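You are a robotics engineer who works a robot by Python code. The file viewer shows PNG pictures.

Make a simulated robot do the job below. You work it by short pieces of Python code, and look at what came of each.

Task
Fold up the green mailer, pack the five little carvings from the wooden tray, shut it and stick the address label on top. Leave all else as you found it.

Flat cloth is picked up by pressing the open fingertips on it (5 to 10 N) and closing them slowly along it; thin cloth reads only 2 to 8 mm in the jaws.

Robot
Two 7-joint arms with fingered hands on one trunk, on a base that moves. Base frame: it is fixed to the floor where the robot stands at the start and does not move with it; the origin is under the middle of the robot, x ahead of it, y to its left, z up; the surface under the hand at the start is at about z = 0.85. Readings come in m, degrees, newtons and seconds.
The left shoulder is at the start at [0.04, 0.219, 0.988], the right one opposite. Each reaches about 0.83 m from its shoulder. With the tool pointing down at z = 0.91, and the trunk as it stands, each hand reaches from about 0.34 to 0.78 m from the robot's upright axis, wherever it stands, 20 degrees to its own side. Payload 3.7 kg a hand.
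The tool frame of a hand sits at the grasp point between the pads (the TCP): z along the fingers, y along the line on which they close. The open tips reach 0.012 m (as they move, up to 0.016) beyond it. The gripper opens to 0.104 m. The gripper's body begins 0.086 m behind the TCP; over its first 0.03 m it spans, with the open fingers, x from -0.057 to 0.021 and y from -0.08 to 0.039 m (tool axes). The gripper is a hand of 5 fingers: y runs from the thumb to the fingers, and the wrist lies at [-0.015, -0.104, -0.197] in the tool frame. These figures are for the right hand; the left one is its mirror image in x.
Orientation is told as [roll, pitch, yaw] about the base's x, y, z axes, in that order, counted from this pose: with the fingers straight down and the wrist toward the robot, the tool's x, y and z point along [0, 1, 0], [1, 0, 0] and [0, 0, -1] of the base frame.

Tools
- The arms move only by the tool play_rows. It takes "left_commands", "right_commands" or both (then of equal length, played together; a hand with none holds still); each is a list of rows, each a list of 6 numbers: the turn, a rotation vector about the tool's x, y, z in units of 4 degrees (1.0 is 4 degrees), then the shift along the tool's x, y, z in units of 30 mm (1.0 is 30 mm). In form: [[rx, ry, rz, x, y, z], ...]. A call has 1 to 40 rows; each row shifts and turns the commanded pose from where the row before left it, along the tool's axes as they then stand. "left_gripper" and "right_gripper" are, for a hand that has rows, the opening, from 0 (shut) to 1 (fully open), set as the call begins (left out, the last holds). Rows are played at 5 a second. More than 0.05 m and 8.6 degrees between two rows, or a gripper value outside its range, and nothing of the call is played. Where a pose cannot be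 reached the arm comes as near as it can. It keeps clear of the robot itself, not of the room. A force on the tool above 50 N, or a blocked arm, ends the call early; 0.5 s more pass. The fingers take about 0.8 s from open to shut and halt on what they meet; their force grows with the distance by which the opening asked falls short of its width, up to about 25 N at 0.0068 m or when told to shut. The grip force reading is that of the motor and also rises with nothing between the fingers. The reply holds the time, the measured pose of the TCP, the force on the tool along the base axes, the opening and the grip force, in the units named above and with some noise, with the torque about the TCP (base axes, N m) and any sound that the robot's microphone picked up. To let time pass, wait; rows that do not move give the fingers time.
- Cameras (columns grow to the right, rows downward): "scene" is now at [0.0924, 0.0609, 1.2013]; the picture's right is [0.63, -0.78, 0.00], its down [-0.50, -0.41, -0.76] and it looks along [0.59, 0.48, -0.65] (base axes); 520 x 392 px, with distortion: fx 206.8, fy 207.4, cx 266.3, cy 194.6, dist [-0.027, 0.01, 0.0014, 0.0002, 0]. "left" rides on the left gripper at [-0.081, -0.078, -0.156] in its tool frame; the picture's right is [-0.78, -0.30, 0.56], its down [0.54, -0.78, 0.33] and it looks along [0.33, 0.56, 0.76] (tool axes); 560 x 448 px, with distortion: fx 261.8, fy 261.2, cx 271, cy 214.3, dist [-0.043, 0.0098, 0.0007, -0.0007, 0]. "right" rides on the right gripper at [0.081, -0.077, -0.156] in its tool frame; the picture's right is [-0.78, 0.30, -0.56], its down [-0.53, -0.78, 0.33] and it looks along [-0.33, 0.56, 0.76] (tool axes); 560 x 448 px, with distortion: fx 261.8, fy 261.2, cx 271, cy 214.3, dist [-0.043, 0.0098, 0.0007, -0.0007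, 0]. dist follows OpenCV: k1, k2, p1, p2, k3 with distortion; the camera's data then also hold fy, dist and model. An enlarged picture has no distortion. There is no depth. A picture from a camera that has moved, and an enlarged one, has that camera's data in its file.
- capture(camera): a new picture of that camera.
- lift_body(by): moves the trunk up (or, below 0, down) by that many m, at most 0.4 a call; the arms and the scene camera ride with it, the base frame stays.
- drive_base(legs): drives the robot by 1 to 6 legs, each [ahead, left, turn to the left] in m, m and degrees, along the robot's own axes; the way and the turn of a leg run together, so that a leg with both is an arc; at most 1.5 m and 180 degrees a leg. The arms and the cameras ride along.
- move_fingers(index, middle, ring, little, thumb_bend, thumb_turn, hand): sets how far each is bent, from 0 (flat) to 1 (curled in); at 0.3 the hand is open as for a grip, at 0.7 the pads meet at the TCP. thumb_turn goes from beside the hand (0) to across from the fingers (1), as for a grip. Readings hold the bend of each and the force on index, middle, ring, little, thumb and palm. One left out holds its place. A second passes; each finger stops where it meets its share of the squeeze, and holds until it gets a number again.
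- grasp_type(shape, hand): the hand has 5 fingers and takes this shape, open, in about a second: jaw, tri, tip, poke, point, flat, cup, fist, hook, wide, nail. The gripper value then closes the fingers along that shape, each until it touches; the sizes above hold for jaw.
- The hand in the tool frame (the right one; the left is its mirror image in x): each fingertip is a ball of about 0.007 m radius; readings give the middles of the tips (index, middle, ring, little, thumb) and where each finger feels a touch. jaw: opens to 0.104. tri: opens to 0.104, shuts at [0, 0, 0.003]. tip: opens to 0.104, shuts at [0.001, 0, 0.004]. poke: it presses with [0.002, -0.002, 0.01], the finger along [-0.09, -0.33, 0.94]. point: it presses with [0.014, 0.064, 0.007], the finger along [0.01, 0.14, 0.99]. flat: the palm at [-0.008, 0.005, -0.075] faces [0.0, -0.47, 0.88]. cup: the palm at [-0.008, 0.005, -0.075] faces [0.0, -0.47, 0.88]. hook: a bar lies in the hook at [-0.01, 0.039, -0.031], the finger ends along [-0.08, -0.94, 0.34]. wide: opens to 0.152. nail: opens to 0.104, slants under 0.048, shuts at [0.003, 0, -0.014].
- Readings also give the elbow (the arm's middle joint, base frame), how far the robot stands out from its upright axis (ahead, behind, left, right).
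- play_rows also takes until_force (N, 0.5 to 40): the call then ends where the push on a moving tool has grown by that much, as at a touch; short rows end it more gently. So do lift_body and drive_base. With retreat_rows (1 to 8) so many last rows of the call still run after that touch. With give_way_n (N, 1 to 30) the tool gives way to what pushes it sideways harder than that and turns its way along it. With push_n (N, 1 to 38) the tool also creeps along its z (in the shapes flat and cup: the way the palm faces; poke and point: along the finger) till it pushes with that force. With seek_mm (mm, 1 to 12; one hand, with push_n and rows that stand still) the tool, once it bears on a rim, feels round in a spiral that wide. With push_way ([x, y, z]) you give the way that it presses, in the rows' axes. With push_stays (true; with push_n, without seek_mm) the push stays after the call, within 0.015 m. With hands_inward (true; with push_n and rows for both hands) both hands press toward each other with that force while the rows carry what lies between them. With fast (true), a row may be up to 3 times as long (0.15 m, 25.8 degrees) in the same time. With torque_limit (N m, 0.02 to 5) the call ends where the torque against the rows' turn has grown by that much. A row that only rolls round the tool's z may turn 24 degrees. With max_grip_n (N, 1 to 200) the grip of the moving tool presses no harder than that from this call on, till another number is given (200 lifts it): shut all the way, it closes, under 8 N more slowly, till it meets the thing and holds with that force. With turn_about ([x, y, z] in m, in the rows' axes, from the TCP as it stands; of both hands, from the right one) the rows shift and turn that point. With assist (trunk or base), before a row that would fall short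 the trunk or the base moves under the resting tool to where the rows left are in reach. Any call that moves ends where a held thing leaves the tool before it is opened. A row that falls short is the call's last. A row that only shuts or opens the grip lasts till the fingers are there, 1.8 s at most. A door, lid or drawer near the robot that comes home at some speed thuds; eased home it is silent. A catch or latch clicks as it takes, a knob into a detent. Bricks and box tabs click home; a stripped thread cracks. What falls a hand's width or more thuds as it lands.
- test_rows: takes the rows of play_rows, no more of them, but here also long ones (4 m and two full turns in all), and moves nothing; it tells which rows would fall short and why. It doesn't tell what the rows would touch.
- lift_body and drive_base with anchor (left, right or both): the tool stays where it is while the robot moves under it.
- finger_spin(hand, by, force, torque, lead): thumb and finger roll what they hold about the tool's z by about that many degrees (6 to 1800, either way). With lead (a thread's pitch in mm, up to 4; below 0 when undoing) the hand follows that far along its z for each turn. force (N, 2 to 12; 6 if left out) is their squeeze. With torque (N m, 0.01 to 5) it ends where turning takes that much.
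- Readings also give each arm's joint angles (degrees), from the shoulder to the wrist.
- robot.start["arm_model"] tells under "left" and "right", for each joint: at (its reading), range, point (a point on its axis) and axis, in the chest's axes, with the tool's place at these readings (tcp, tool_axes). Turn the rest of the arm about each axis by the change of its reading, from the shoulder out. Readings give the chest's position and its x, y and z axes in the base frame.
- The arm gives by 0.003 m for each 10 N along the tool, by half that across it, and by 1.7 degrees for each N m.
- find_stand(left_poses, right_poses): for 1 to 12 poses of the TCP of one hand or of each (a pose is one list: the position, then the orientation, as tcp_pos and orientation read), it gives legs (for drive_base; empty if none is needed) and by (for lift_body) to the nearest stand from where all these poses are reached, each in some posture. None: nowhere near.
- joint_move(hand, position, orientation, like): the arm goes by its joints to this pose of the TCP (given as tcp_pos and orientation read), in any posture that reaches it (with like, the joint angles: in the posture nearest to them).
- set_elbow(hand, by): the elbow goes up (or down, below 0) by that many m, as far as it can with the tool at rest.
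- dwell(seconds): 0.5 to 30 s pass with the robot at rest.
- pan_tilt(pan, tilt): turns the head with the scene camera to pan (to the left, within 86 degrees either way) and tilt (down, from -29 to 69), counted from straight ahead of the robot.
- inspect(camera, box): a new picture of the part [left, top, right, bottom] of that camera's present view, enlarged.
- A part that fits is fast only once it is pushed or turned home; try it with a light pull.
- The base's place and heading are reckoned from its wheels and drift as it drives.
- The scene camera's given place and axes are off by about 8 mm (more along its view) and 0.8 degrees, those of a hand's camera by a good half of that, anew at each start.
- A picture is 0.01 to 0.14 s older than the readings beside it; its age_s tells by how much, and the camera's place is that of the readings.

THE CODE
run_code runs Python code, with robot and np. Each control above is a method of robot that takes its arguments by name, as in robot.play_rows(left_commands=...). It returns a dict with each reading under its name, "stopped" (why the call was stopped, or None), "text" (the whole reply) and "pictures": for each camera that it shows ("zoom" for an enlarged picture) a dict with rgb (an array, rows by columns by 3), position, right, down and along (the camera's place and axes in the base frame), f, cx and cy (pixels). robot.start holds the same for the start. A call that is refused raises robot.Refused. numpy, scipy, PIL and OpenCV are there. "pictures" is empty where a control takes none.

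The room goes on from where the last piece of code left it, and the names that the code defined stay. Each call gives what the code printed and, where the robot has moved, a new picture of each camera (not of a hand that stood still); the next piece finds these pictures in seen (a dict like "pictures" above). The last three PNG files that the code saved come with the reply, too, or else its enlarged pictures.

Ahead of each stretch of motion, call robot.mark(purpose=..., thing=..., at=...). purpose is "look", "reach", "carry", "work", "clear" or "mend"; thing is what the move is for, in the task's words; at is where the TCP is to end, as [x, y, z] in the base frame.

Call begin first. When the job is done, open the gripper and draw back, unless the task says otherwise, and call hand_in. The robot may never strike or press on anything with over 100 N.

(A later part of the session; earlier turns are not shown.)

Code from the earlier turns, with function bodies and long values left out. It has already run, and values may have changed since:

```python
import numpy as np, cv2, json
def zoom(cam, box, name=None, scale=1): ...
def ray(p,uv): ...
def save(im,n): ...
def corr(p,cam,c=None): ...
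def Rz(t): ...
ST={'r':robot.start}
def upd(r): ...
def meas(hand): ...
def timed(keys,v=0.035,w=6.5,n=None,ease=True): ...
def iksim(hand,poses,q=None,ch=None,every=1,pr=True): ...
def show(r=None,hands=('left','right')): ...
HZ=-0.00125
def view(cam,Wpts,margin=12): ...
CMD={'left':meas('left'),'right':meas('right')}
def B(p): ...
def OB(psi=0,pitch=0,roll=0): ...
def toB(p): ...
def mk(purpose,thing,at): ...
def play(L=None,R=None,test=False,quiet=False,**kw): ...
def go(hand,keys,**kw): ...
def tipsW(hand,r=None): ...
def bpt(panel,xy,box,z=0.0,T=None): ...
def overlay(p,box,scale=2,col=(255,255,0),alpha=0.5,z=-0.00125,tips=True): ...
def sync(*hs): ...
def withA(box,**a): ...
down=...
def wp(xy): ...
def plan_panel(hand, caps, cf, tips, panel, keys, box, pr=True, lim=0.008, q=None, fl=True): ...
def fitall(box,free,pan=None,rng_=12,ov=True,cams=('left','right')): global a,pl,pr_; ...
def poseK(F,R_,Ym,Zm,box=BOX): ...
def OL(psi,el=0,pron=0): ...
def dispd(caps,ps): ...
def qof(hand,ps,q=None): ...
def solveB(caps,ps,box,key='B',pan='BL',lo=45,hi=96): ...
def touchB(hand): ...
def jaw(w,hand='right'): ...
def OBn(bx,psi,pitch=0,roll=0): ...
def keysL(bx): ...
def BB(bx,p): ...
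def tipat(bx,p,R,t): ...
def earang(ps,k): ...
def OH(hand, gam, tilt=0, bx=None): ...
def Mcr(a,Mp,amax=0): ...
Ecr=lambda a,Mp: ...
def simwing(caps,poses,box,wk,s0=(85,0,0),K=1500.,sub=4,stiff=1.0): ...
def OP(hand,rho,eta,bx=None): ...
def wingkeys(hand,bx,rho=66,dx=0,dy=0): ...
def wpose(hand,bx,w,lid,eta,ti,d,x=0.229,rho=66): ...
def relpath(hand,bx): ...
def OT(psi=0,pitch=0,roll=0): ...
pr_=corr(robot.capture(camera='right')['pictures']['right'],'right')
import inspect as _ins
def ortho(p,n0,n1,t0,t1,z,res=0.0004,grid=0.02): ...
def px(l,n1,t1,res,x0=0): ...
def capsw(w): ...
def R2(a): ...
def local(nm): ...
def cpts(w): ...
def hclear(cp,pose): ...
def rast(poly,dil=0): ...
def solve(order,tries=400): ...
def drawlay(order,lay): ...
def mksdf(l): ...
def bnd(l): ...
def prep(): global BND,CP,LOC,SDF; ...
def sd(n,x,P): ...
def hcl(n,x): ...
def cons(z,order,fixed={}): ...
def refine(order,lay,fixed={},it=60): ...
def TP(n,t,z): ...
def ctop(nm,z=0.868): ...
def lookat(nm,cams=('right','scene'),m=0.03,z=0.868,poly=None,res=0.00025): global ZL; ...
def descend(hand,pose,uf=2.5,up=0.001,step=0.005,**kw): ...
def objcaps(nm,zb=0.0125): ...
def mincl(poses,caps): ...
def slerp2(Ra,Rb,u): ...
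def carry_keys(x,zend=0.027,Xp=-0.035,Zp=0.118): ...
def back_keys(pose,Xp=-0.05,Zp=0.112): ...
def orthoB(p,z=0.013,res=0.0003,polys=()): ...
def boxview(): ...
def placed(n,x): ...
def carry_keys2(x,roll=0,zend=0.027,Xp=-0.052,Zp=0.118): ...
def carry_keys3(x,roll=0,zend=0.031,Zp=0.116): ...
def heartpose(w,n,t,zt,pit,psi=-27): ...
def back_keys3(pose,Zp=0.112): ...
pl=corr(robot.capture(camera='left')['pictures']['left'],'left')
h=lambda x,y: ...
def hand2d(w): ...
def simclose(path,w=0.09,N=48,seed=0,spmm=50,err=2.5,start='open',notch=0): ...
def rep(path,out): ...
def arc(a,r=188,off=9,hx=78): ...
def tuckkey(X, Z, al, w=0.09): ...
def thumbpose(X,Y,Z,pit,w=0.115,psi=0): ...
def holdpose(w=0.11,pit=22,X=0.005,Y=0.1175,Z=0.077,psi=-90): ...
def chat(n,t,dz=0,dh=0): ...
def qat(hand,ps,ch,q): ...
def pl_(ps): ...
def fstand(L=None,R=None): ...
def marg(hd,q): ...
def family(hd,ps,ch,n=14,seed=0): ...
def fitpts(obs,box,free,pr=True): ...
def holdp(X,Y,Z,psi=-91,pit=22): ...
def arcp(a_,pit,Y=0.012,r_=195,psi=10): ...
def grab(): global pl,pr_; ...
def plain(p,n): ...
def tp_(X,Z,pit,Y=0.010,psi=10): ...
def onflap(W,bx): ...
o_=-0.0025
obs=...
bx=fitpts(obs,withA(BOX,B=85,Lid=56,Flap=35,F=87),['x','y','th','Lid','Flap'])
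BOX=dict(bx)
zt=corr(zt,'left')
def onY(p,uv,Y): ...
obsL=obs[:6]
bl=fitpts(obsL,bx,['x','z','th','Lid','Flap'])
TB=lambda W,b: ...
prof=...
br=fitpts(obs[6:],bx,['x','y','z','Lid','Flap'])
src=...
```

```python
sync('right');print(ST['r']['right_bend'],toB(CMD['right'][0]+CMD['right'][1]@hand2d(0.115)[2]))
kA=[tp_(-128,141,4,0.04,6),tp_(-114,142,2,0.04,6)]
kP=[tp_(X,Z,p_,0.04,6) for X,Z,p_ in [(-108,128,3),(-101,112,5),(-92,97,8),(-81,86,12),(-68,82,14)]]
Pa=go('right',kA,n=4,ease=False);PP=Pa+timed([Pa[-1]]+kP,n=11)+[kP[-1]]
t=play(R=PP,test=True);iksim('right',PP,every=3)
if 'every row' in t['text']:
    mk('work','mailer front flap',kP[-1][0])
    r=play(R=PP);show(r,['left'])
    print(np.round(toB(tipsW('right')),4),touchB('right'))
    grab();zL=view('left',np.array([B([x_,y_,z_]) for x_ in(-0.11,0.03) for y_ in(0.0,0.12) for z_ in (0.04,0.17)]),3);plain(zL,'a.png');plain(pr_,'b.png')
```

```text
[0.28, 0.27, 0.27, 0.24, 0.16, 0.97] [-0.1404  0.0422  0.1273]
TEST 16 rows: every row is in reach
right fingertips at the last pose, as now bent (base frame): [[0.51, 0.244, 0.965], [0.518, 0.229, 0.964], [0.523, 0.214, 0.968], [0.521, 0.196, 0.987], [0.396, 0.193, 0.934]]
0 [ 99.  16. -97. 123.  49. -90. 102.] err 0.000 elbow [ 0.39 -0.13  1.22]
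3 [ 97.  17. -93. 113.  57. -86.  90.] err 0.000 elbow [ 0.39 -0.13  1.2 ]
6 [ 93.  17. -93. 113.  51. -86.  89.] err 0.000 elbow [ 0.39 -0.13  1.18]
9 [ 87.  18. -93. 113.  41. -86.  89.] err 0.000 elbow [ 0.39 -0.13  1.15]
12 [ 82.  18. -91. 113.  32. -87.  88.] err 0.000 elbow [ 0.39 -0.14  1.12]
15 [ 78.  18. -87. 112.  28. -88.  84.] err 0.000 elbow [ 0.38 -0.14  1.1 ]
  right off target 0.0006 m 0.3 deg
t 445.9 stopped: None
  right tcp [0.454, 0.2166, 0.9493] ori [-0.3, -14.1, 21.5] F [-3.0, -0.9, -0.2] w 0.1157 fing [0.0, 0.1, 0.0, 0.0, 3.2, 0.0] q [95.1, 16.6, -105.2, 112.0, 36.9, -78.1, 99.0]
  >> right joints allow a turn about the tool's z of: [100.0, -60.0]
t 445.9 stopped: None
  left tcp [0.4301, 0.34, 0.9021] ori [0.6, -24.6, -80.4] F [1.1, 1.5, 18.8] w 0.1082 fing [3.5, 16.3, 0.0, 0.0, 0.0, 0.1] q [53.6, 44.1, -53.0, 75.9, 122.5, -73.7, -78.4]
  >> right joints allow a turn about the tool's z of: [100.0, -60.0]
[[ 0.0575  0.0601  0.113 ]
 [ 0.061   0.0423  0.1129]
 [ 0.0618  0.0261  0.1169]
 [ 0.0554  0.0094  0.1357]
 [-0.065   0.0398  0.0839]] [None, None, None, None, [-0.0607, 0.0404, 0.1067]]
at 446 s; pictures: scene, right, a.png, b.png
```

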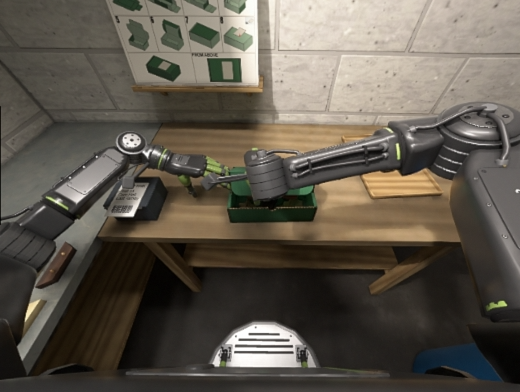

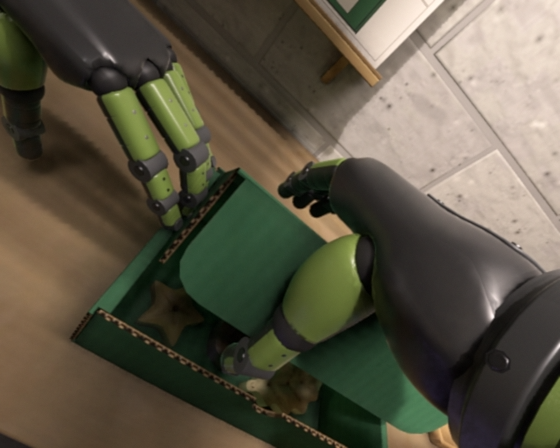

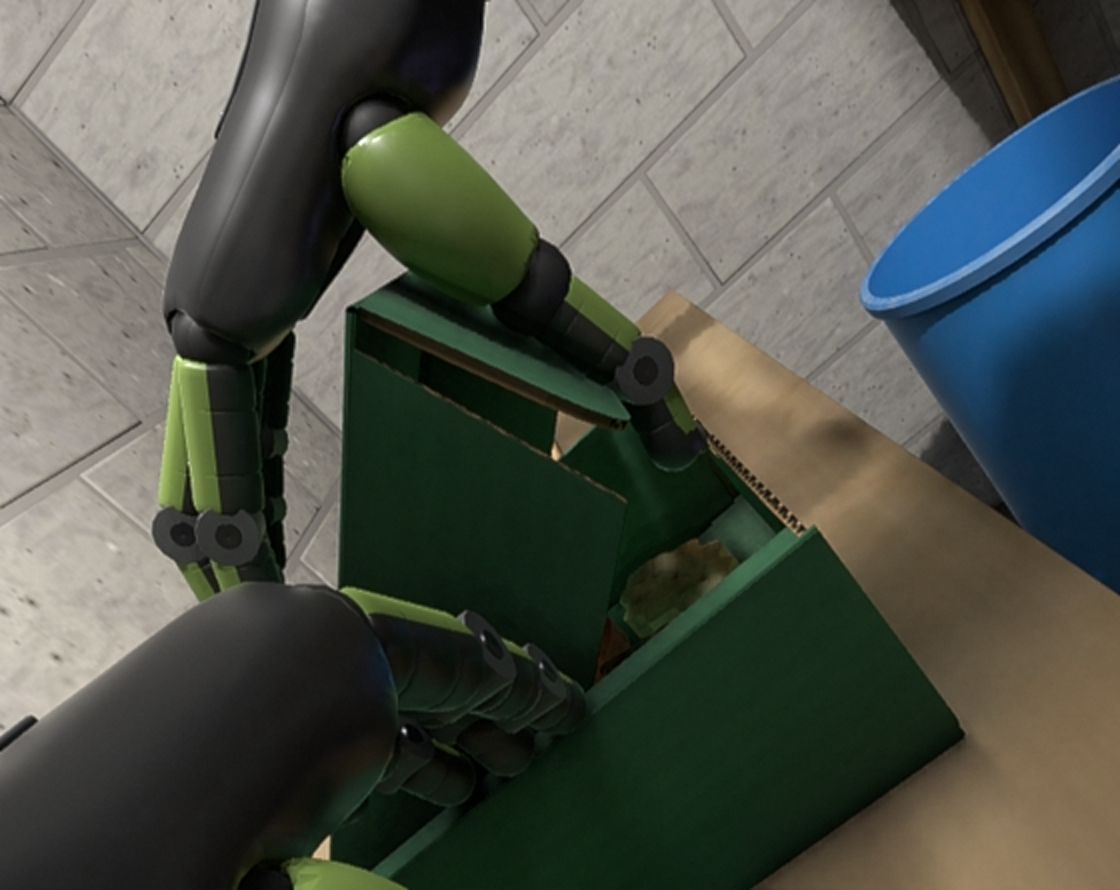

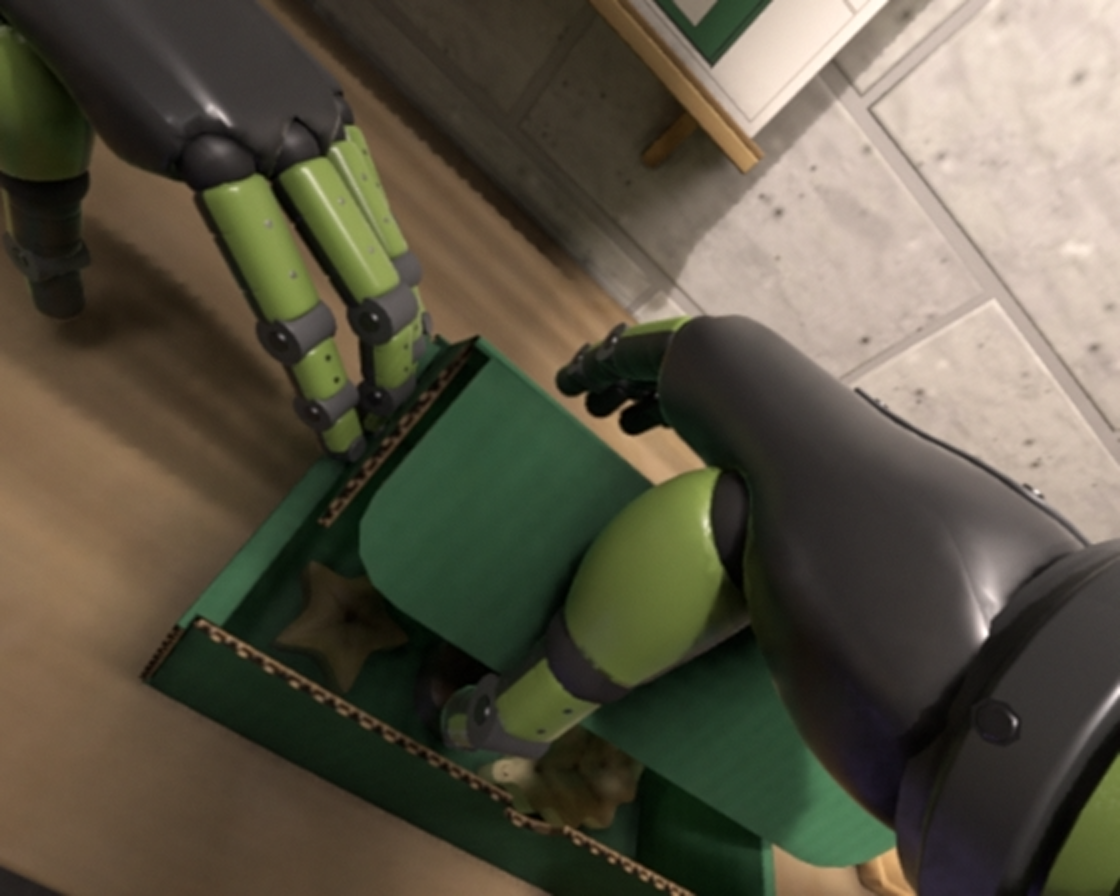

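```python
mk('work','mailer lid',meas('right')[0])
r=upd(robot.move_fingers(hand='right',index=0.56,middle=0.56,ring=0.56));show(r)
print(r['right_bend'],np.round(toB(tipsW('right')),4),touchB('right'))
grab();zL=view('left',np.array([B([x_,y_,z_]) for x_ in(-0.11,0.03) for y_ in(0.0,0.12) for z_ in (0.04,0.17)]),3);plain(zL,'a.png');plain(pr_,'b.png')
```

```text
t 447.2 stopped: None
  left tcp [0.4298, 0.3396, 0.9026] ori [0.6, -24.6, -80.6] F [0.7, -0.8, 17.9] w 0.1094 fing [3.0, 15.9, 0.0, 0.1, 0.0, 0.0] q [53.6, 44.2, -53.0, 76.2, 122.5, -73.7, -78.3]
  right tcp [0.4592, 0.218, 0.9545] ori [-0.3, -15.5, 21.5] F [4.2, 3.5, 6.4] w 0.086 fing [5.2, 4.6, 5.3, 0.1, 11.8, 0.2] q [95.4, 16.7, -105.2, 112.2, 35.5, -78.3, 99.4]
[0.47, 0.49, 0.52, 0.24, 0.38, 0.98] [[ 0.037   0.057   0.1078]
 [ 0.0379  0.0391  0.1098]
 [ 0.0332  0.0217  0.1103]
 [ 0.0599  0.0092  0.1423]
 [-0.0593  0.0398  0.0876]] [[0.0338, 0.0573, 0.1051], [0.0356, 0.0416, 0.1027], [0.0309, 0.0223, 0.1064], None, [-0.0408, 0.05, 0.16]]
at 447 s; pictures: scene, right, a.png, b.png
```

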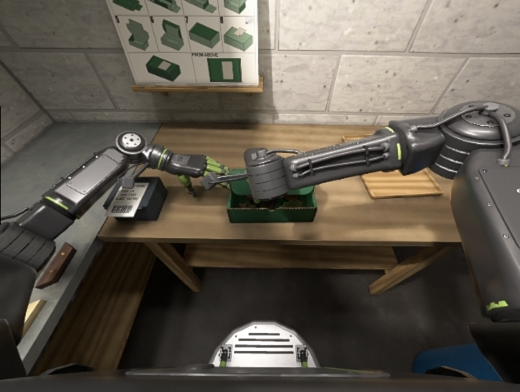

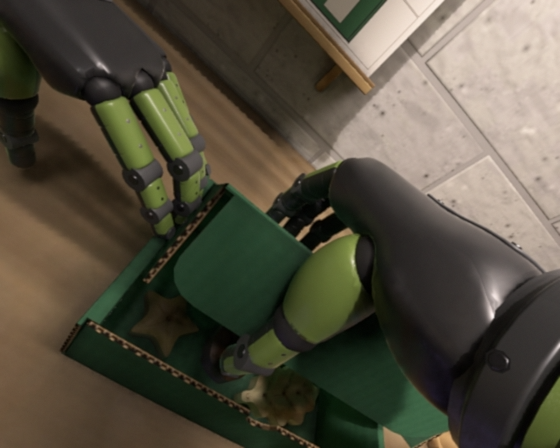

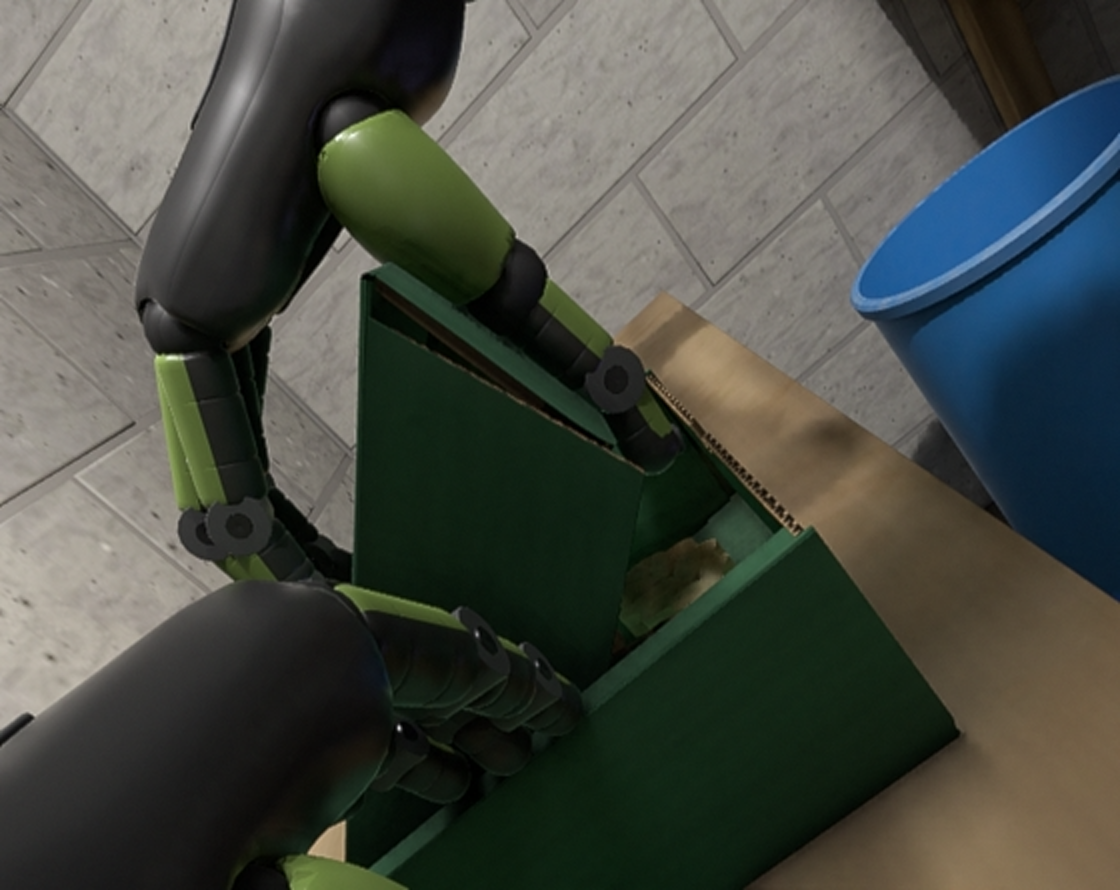

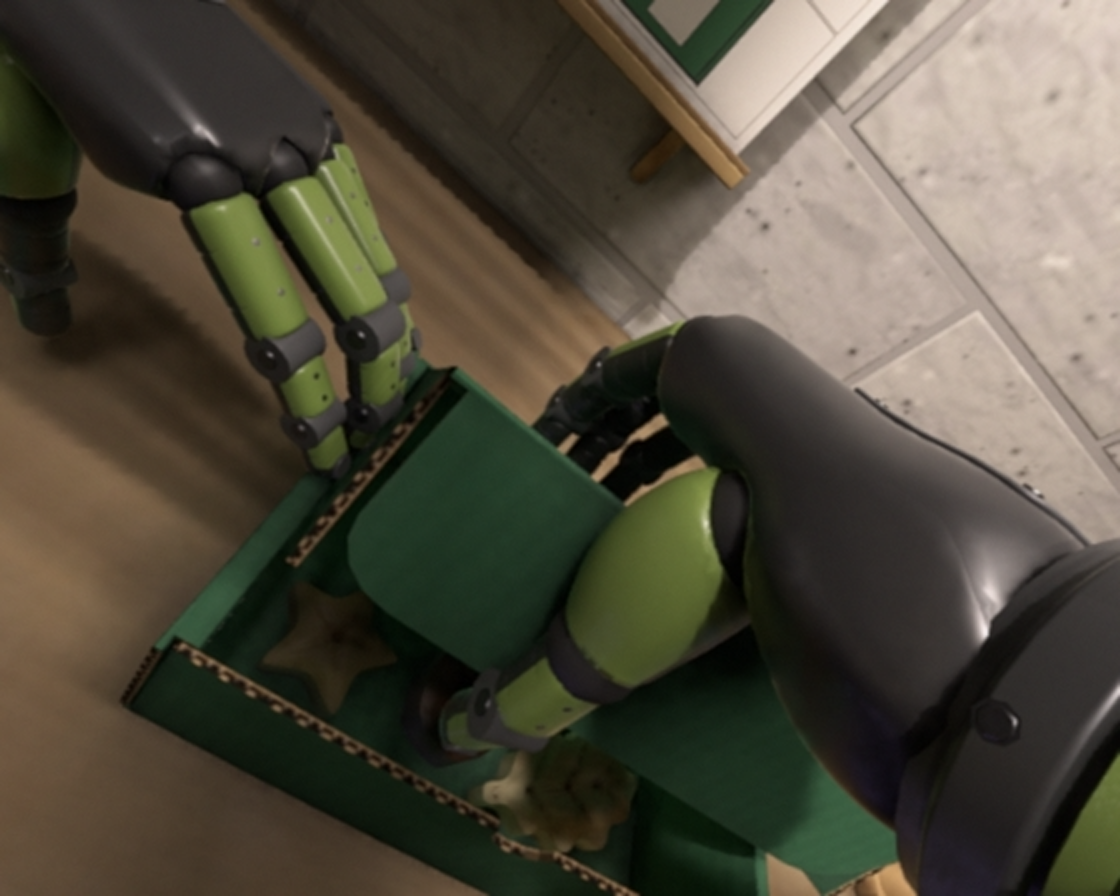

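```python
sync('right');print(toB(CMD['right'][0]+CMD['right'][1]@hand2d(0.115)[2]))
kA=[tp_(-73,80,22,0.04,6)]
PA=go('right',kA,n=4,ease=False)+[kA[-1]]
mk('mend','mailer lid',kA[-1][0])
r=play(R=PA);show(r,['left'])
print(r['right_bend'],np.round(toB(tipsW('right')),4),touchB('right'))
grab();zL=view('left',np.array([B([x_,y_,z_]) for x_ in(-0.11,0.03) for y_ in(0.0,0.12) for z_ in (0.04,0.17)]),3);plain(zL,'a.png');plain(pr_,'b.png')
```

```text
[-0.0676  0.0398  0.0795]
  right off target 0.0034 m 0.8 deg
t 448.7 stopped: None
  right tcp [0.4499, 0.2138, 0.9582] ori [0.0, -21.3, 21.0] F [3.2, 2.3, 1.7] w 0.077 fing [3.3, 3.6, 1.2, 0.0, 4.2, 0.0] q [94.5, 16.7, -106.8, 116.9, 27.9, -83.2, 104.4]
  >> right joints allow a turn about the tool's z of: [90.0, -80.0]
t 448.7 stopped: None
  left tcp [0.4293, 0.3392, 0.9024] ori [0.7, -24.5, -81.0] F [-1.1, 0.9, 17.8] w 0.1089 fing [3.0, 15.3, 0.0, 0.0, 0.0, 0.0] q [53.7, 44.1, -53.1, 76.2, 122.4, -74.0, -78.4]
  >> right joints allow a turn about the tool's z of: [90.0, -80.0]
[0.53, 0.56, 0.58, 0.24, 0.38, 0.98] [[ 0.0191  0.0539  0.1139]
 [ 0.0193  0.0377  0.1141]
 [ 0.017   0.02    0.1151]
 [ 0.0454  0.0066  0.151 ]
 [-0.0663  0.0398  0.0836]] [[0.016, 0.0532, 0.1087], [0.0182, 0.0404, 0.1053], [0.0119, 0.0201, 0.1101], None, [-0.0632, 0.0386, 0.0926]]
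at 449 s; pictures: scene, right, a.png, b.png
```

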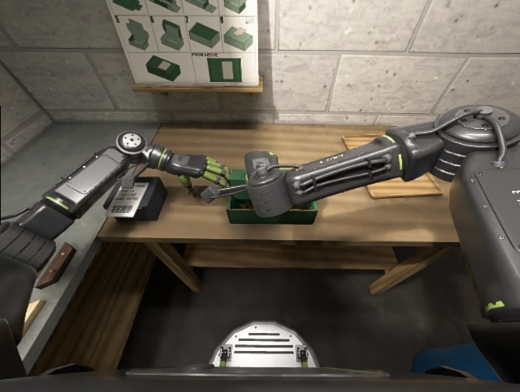

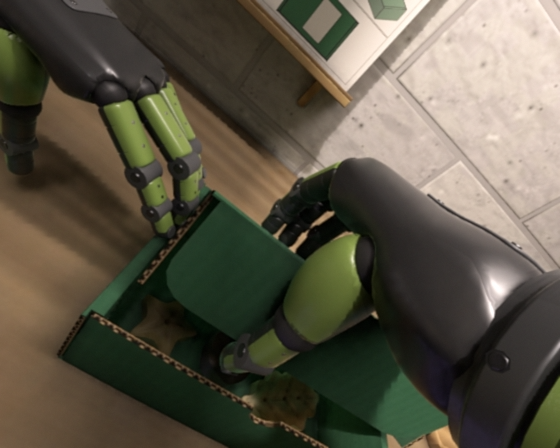

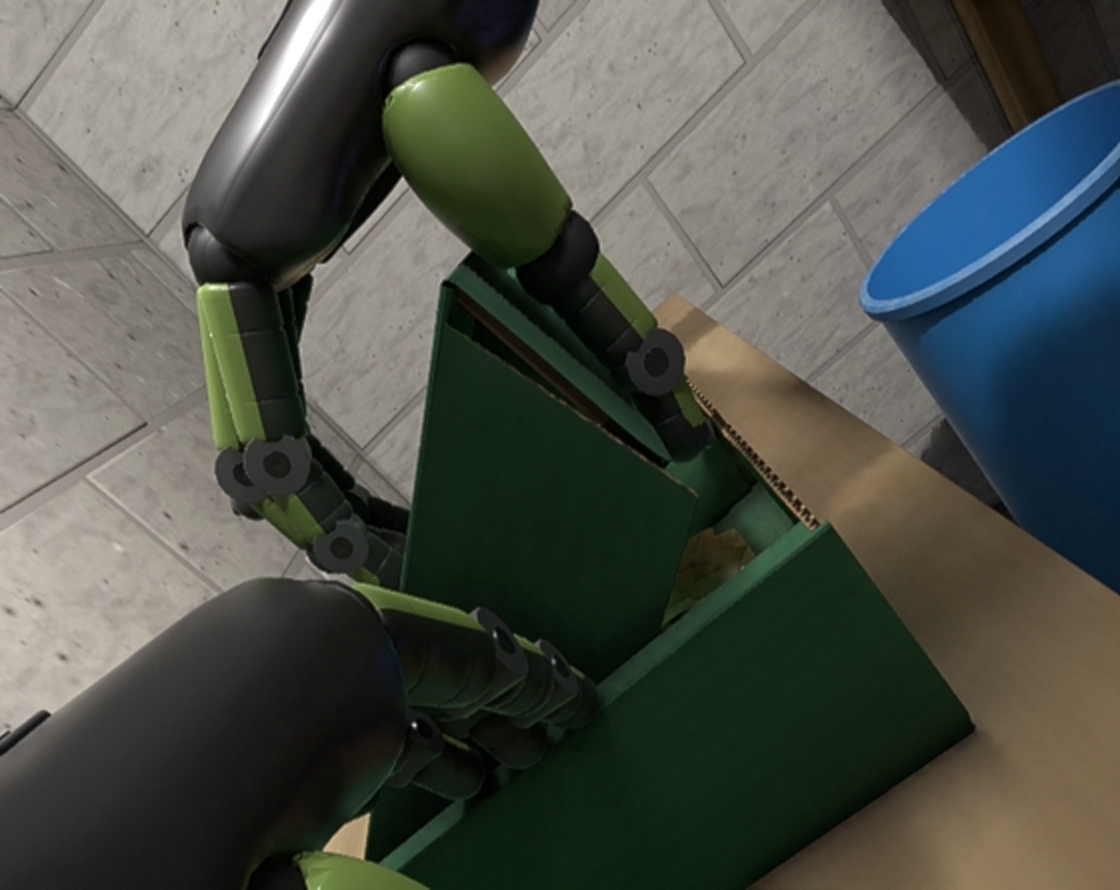

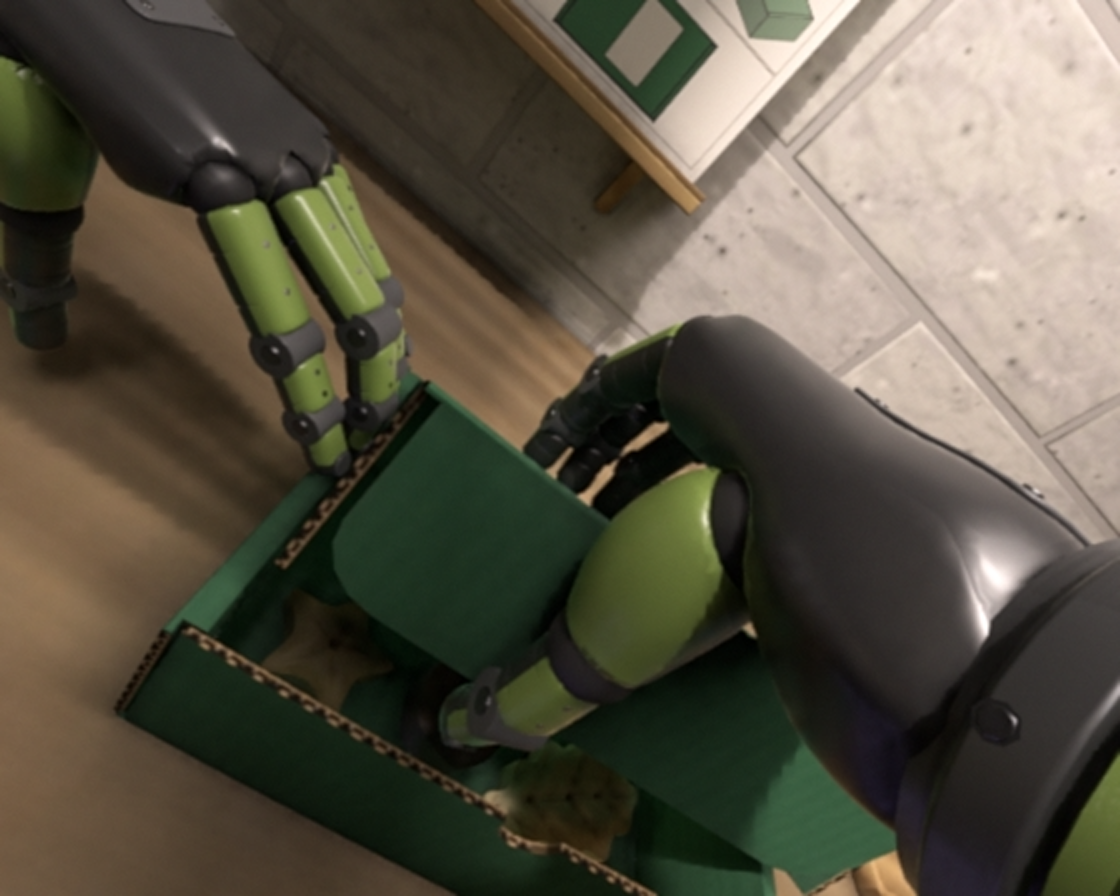

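```python
kA=[tp_(-77,77,20,0.04,6)]
mk('work','mailer lid',kA[-1][0])
r=play(R=go('right',kA,n=2,ease=False),quiet=True)
print(np.round(toB(tipsW('right')),4),r['right_force'],r['right_finger forces'])
r=upd(robot.move_fingers(hand='right',index=0.70,middle=0.70,ring=0.70));show(r)
print(r['right_bend'],np.round(toB(tipsW('right')),4),touchB('right'))
grab();zL=view('left',np.array([B([x_,y_,z_]) for x_ in(-0.11,0.03) for y_ in(0.0,0.12) for z_ in (0.04,0.17)]),3);plain(zL,'a.png');plain(pr_,'b.png')
```

```text
[[ 0.0151  0.0545  0.1062]
 [ 0.0138  0.0384  0.1076]
 [ 0.0114  0.0201  0.1087]
 [ 0.0437  0.0076  0.1436]
 [-0.07    0.0408  0.0798]] [1.3, 0.6, 1.4] [2.7, 3.5, 0.1, 0.0, 3.2, 0.1]
t 450.9 stopped: None
  left tcp [0.4288, 0.3392, 0.9021] ori [0.7, -24.4, -80.9] F [0.6, 0.0, 16.7] w 0.11 fing [3.8, 14.2, 0.0, 0.1, 0.1, 0.0] q [53.8, 44.0, -53.2, 75.9, 122.3, -74.1, -78.5]
  right tcp [0.4452, 0.2138, 0.9544] ori [-0.2, -19.5, 21.4] F [-1.1, -0.8, 4.9] w 0.0682 fing [0.5, 4.4, 4.9, 0.0, 6.7, 0.0] q [94.3, 16.6, -106.3, 116.6, 29.8, -82.8, 103.4]
[0.59, 0.6, 0.62, 0.24, 0.37, 0.98] [[ 0.0067  0.0553  0.1042]
 [ 0.0081  0.0375  0.1049]
 [ 0.0036  0.0188  0.1046]
 [ 0.0424  0.0085  0.1457]
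 [-0.0715  0.0405  0.0816]] [[0.005, 0.0555, 0.0993], [0.0086, 0.0425, 0.0974], [0.0066, 0.0168, 0.0971], None, [-0.0659, 0.0416, 0.1234]]
at 451 s; pictures: scene, right, a.png, b.png
```

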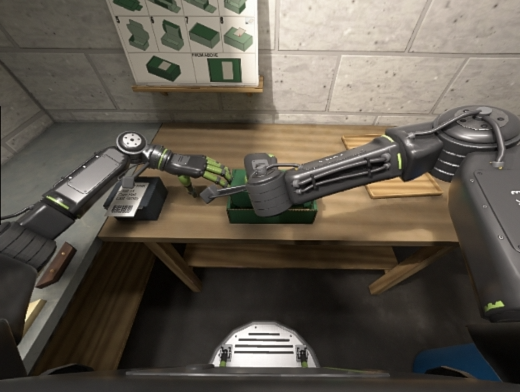

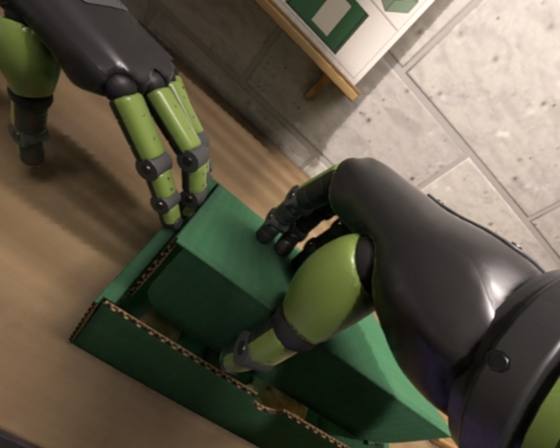

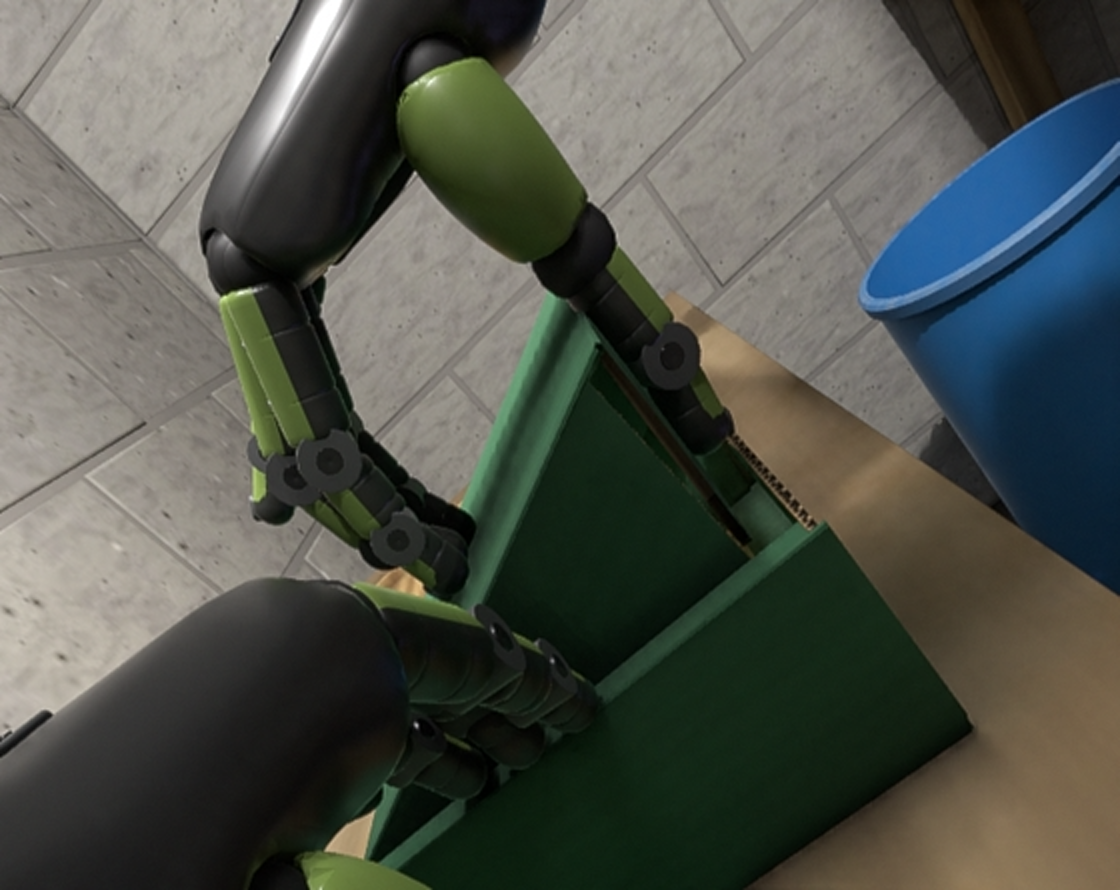

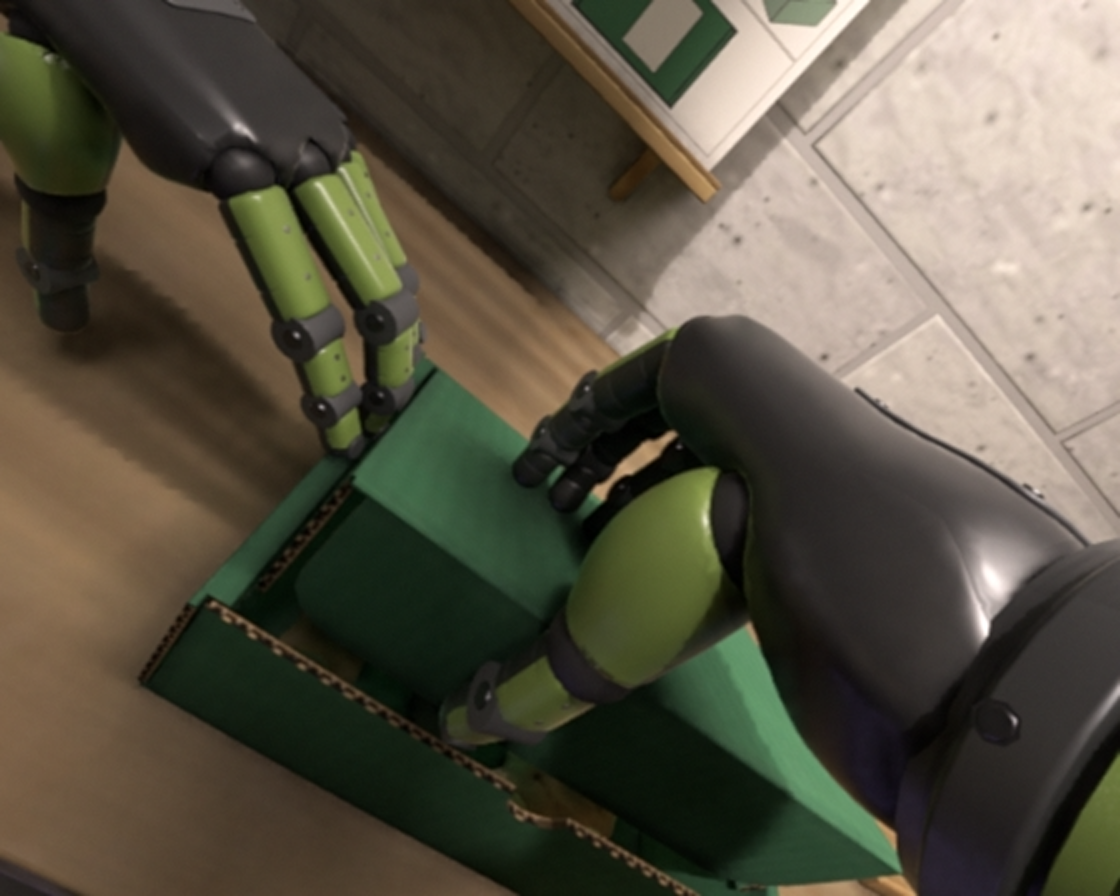

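```python
sync('right');print(toB(CMD['right'][0]+CMD['right'][1]@hand2d(0.115)[2]))
kA=[tp_(-85,80,19,0.038,6),tp_(-96,81,15,0.035,6),tp_(-112,79,10,0.03,5),tp_(-124,76,6,0.026,4)]
PA=go('right',kA,n=10)
t=play(R=PA,test=True)
if 'every row' in t['text']:
    mk('work','mailer lid',kA[-1][0])
    r=play(R=PA);show(r,['left'])
    print(r['right_bend'],np.round(toB(tipsW('right')),4),touchB('right'))
    grab();zL=view('left',np.array([B([x_,y_,z_]) for x_ in(-0.11,0.03) for y_ in(0.0,0.12) for z_ in (0.0,0.12)]),3);plain(zL,'a.png');plain(pr_,'b.png')
```

```text
[-0.0765  0.0393  0.0783]
TEST 10 rows: every row is in reach
right fingertips at the last pose, as now bent (base frame): [[0.423, 0.2, 0.931], [0.428, 0.183, 0.932], [0.429, 0.164, 0.932], [0.477, 0.166, 0.963], [0.347, 0.166, 0.929]]
  right off target 0.0360 m 10.1 deg
t 452.2 stopped: stopped in row 5 (right hand): the held thing left the tool; the commanded pose is now the measured one
  right tcp [0.4312, 0.2069, 0.9512] ori [0.2, -15.9, 21.4] F [0.9, 0.8, -0.2] w 0.0589 fing [0.1, 0.0, 0.1, 0.0, 0.0, 0.0] q [95.2, 17.5, -105.4, 118.6, 34.2, -82.8, 103.1]
  >> right joints allow a turn about the tool's z of: [90.0, -70.0]
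  >> stopped in row 5 (right hand): the held thing left the tool; the commanded pose is now the measured one
t 452.2 stopped: stopped in row 5 (right hand): the held thing left the tool; the commanded pose is now the measured one
  left tcp [0.4293, 0.339, 0.902] ori [0.7, -24.4, -81.0] F [-2.1, -0.4, 17.6] w 0.1099 fing [3.3, 14.9, 0.0, 0.0, 0.0, 0.1] q [54.0, 44.1, -53.1, 76.1, 122.4, -74.2, -78.2]
  >> right joints allow a turn about the tool's z of: [90.0, -70.0]
  >> stopped in row 5 (right hand): the held thing left the tool; the commanded pose is now the measured one
[0.62, 0.66, 0.71, 0.24, 0.37, 0.99] [[-0.0144  0.0521  0.0975]
 [-0.0166  0.0345  0.097 ]
 [-0.0234  0.0171  0.0982]
 [ 0.0297  0.0056  0.139 ]
 [-0.0846  0.0367  0.0829]] []
at 452 s; pictures: scene, right, a.png, b.png
```

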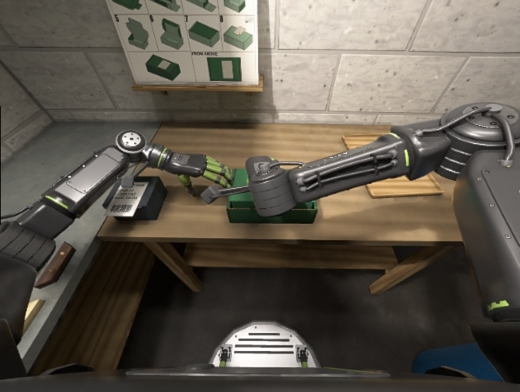

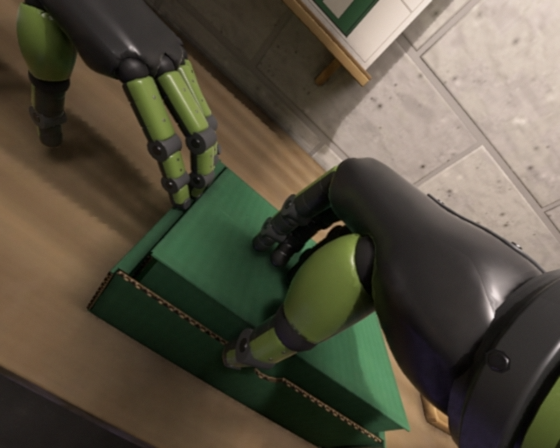

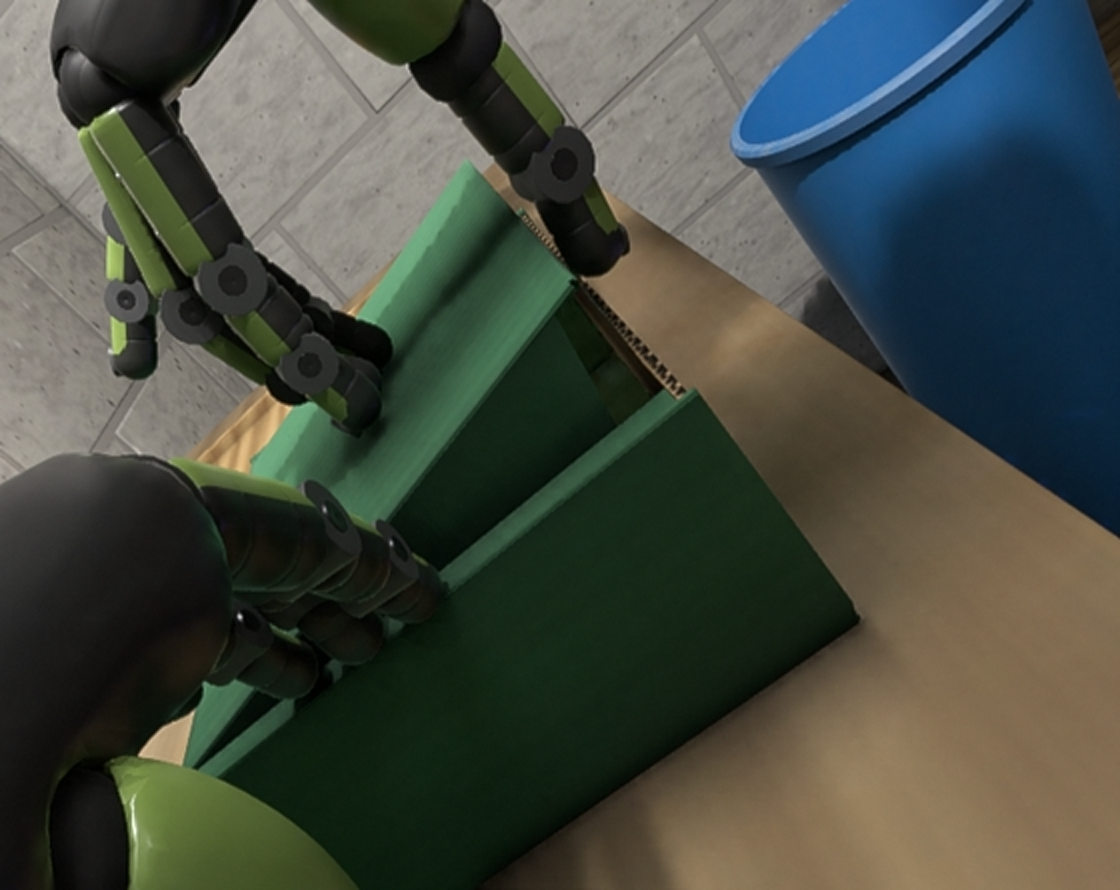

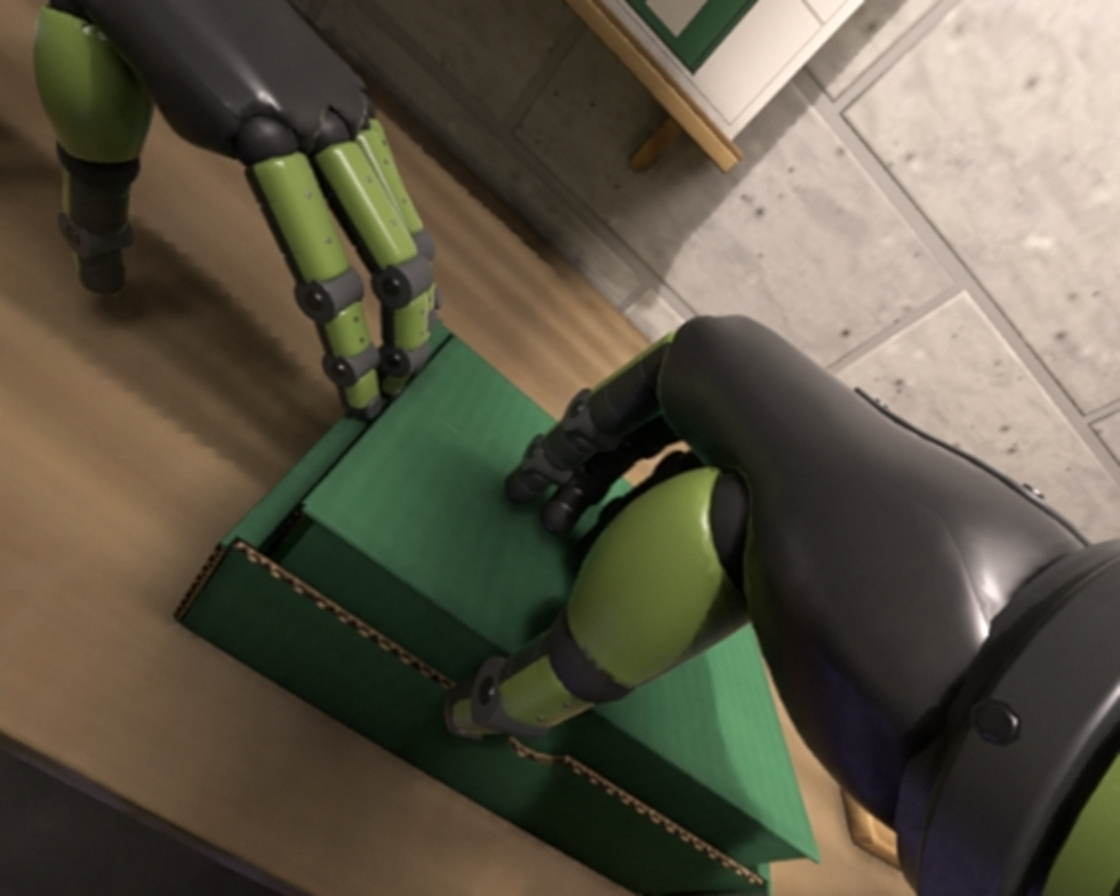

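```python
sync('right');tR=np.array(ST['r']['right_fingertips']);print(tR)
def fp_(X,Y,Z,pit,psi=4): R=OB(psi,pit);return (B([X,Y,Z])-R@tR[1],R)
kA=[fp_(-0.036,0.028,0.094,11,5),fp_(-0.047,0.022,0.083,7),fp_(-0.049,0.02,0.0765,6)]
PA=go('right',kA,n=7)
print(np.round(toB(tR@kA[-1][1].T+kA[-1][0]),4))
mk('work','mailer lid',kA[-1][0])
r=play(R=PA);print(np.round(toB(tipsW('right')),4),touchB('right'))
r=play(R=[CMD['right']]*5,push_n=6,push_way=down(CMD['right'][1]));show(r,['left'])
print(np.round(toB(tipsW('right')),4),touchB('right'))
grab();zL=view('left',np.array([B([x_,y_,z_]) for x_ in(-0.11,0.03) for y_ in(0.0,0.12) for z_ in (0.0,0.12)]),3);plain(zL,'a.png');plain(pr_,'b.png')
```

```text
[[ 0.007   0.0132  0.0064]
 [-0.0103  0.0091  0.0057]
 [-0.0269  0.0012  0.0021]
 [-0.0438  0.062  -0.023 ]
 [-0.0009 -0.0595  0.0008]]
[[-0.0461  0.0375  0.0762]
 [-0.049   0.02    0.0765]
 [-0.0561  0.0029  0.0793]
 [ 0.0028 -0.01    0.1106]
 [-0.1182  0.0246  0.0742]]
  right off target 0.0018 m 0.2 deg
t 454.1 stopped: None
  right tcp [0.4059, 0.1847, 0.9312] ori [0.1, -6.2, 19.3] F [0.5, -0.5, 1.0] w 0.0584 fing [0.0, 0.4, 0.0, 0.0, 0.1, 0.0] q [95.7, 19.1, -103.9, 120.3, 45.2, -83.2, 102.1]
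  >> right joints allow a turn about the tool's z of: [90.0, -60.0]
[[-0.045   0.0368  0.0751]
 [-0.0563  0.0171  0.0737]
 [-0.055   0.0022  0.078 ]
 [ 0.0038 -0.0107  0.1095]
 [-0.1171  0.0239  0.0728]] [None, [-0.0567, 0.021, 0.0655], None, None, None]
  right off target 0.0031 m 0.4 deg
t 455.5 stopped: None
  right tcp [0.4077, 0.1844, 0.932] ori [0.1, -6.4, 19.3] F [0.6, -0.5, 5.3] w 0.0584 fing [0.0, 5.3, 0.1, 0.0, 0.0, 0.0] q [95.5, 19.1, -104.0, 120.1, 44.7, -83.2, 102.1]
  >> right joints allow a turn about the tool's z of: [90.0, -60.0]
t 455.5 stopped: None
  left tcp [0.4294, 0.3389, 0.9027] ori [0.8, -24.3, -80.9] F [-0.7, 0.7, 18.0] w 0.1092 fing [0.9, 15.9, 0.0, 0.1, 0.1, 0.1] q [54.5, 44.3, -53.0, 76.7, 122.5, -74.2, -77.4]
  >> right joints allow a turn about the tool's z of: [90.0, -60.0]
[[-0.0433  0.0361  0.0759]
 [-0.0564  0.0168  0.0758]
 [-0.0533  0.0014  0.0788]
 [ 0.0053 -0.0115  0.1105]
 [-0.1154  0.0232  0.0734]] [None, [-0.0569, 0.0196, 0.0674], None, None, None]
at 456 s; pictures: scene, right, a.png, b.png
```

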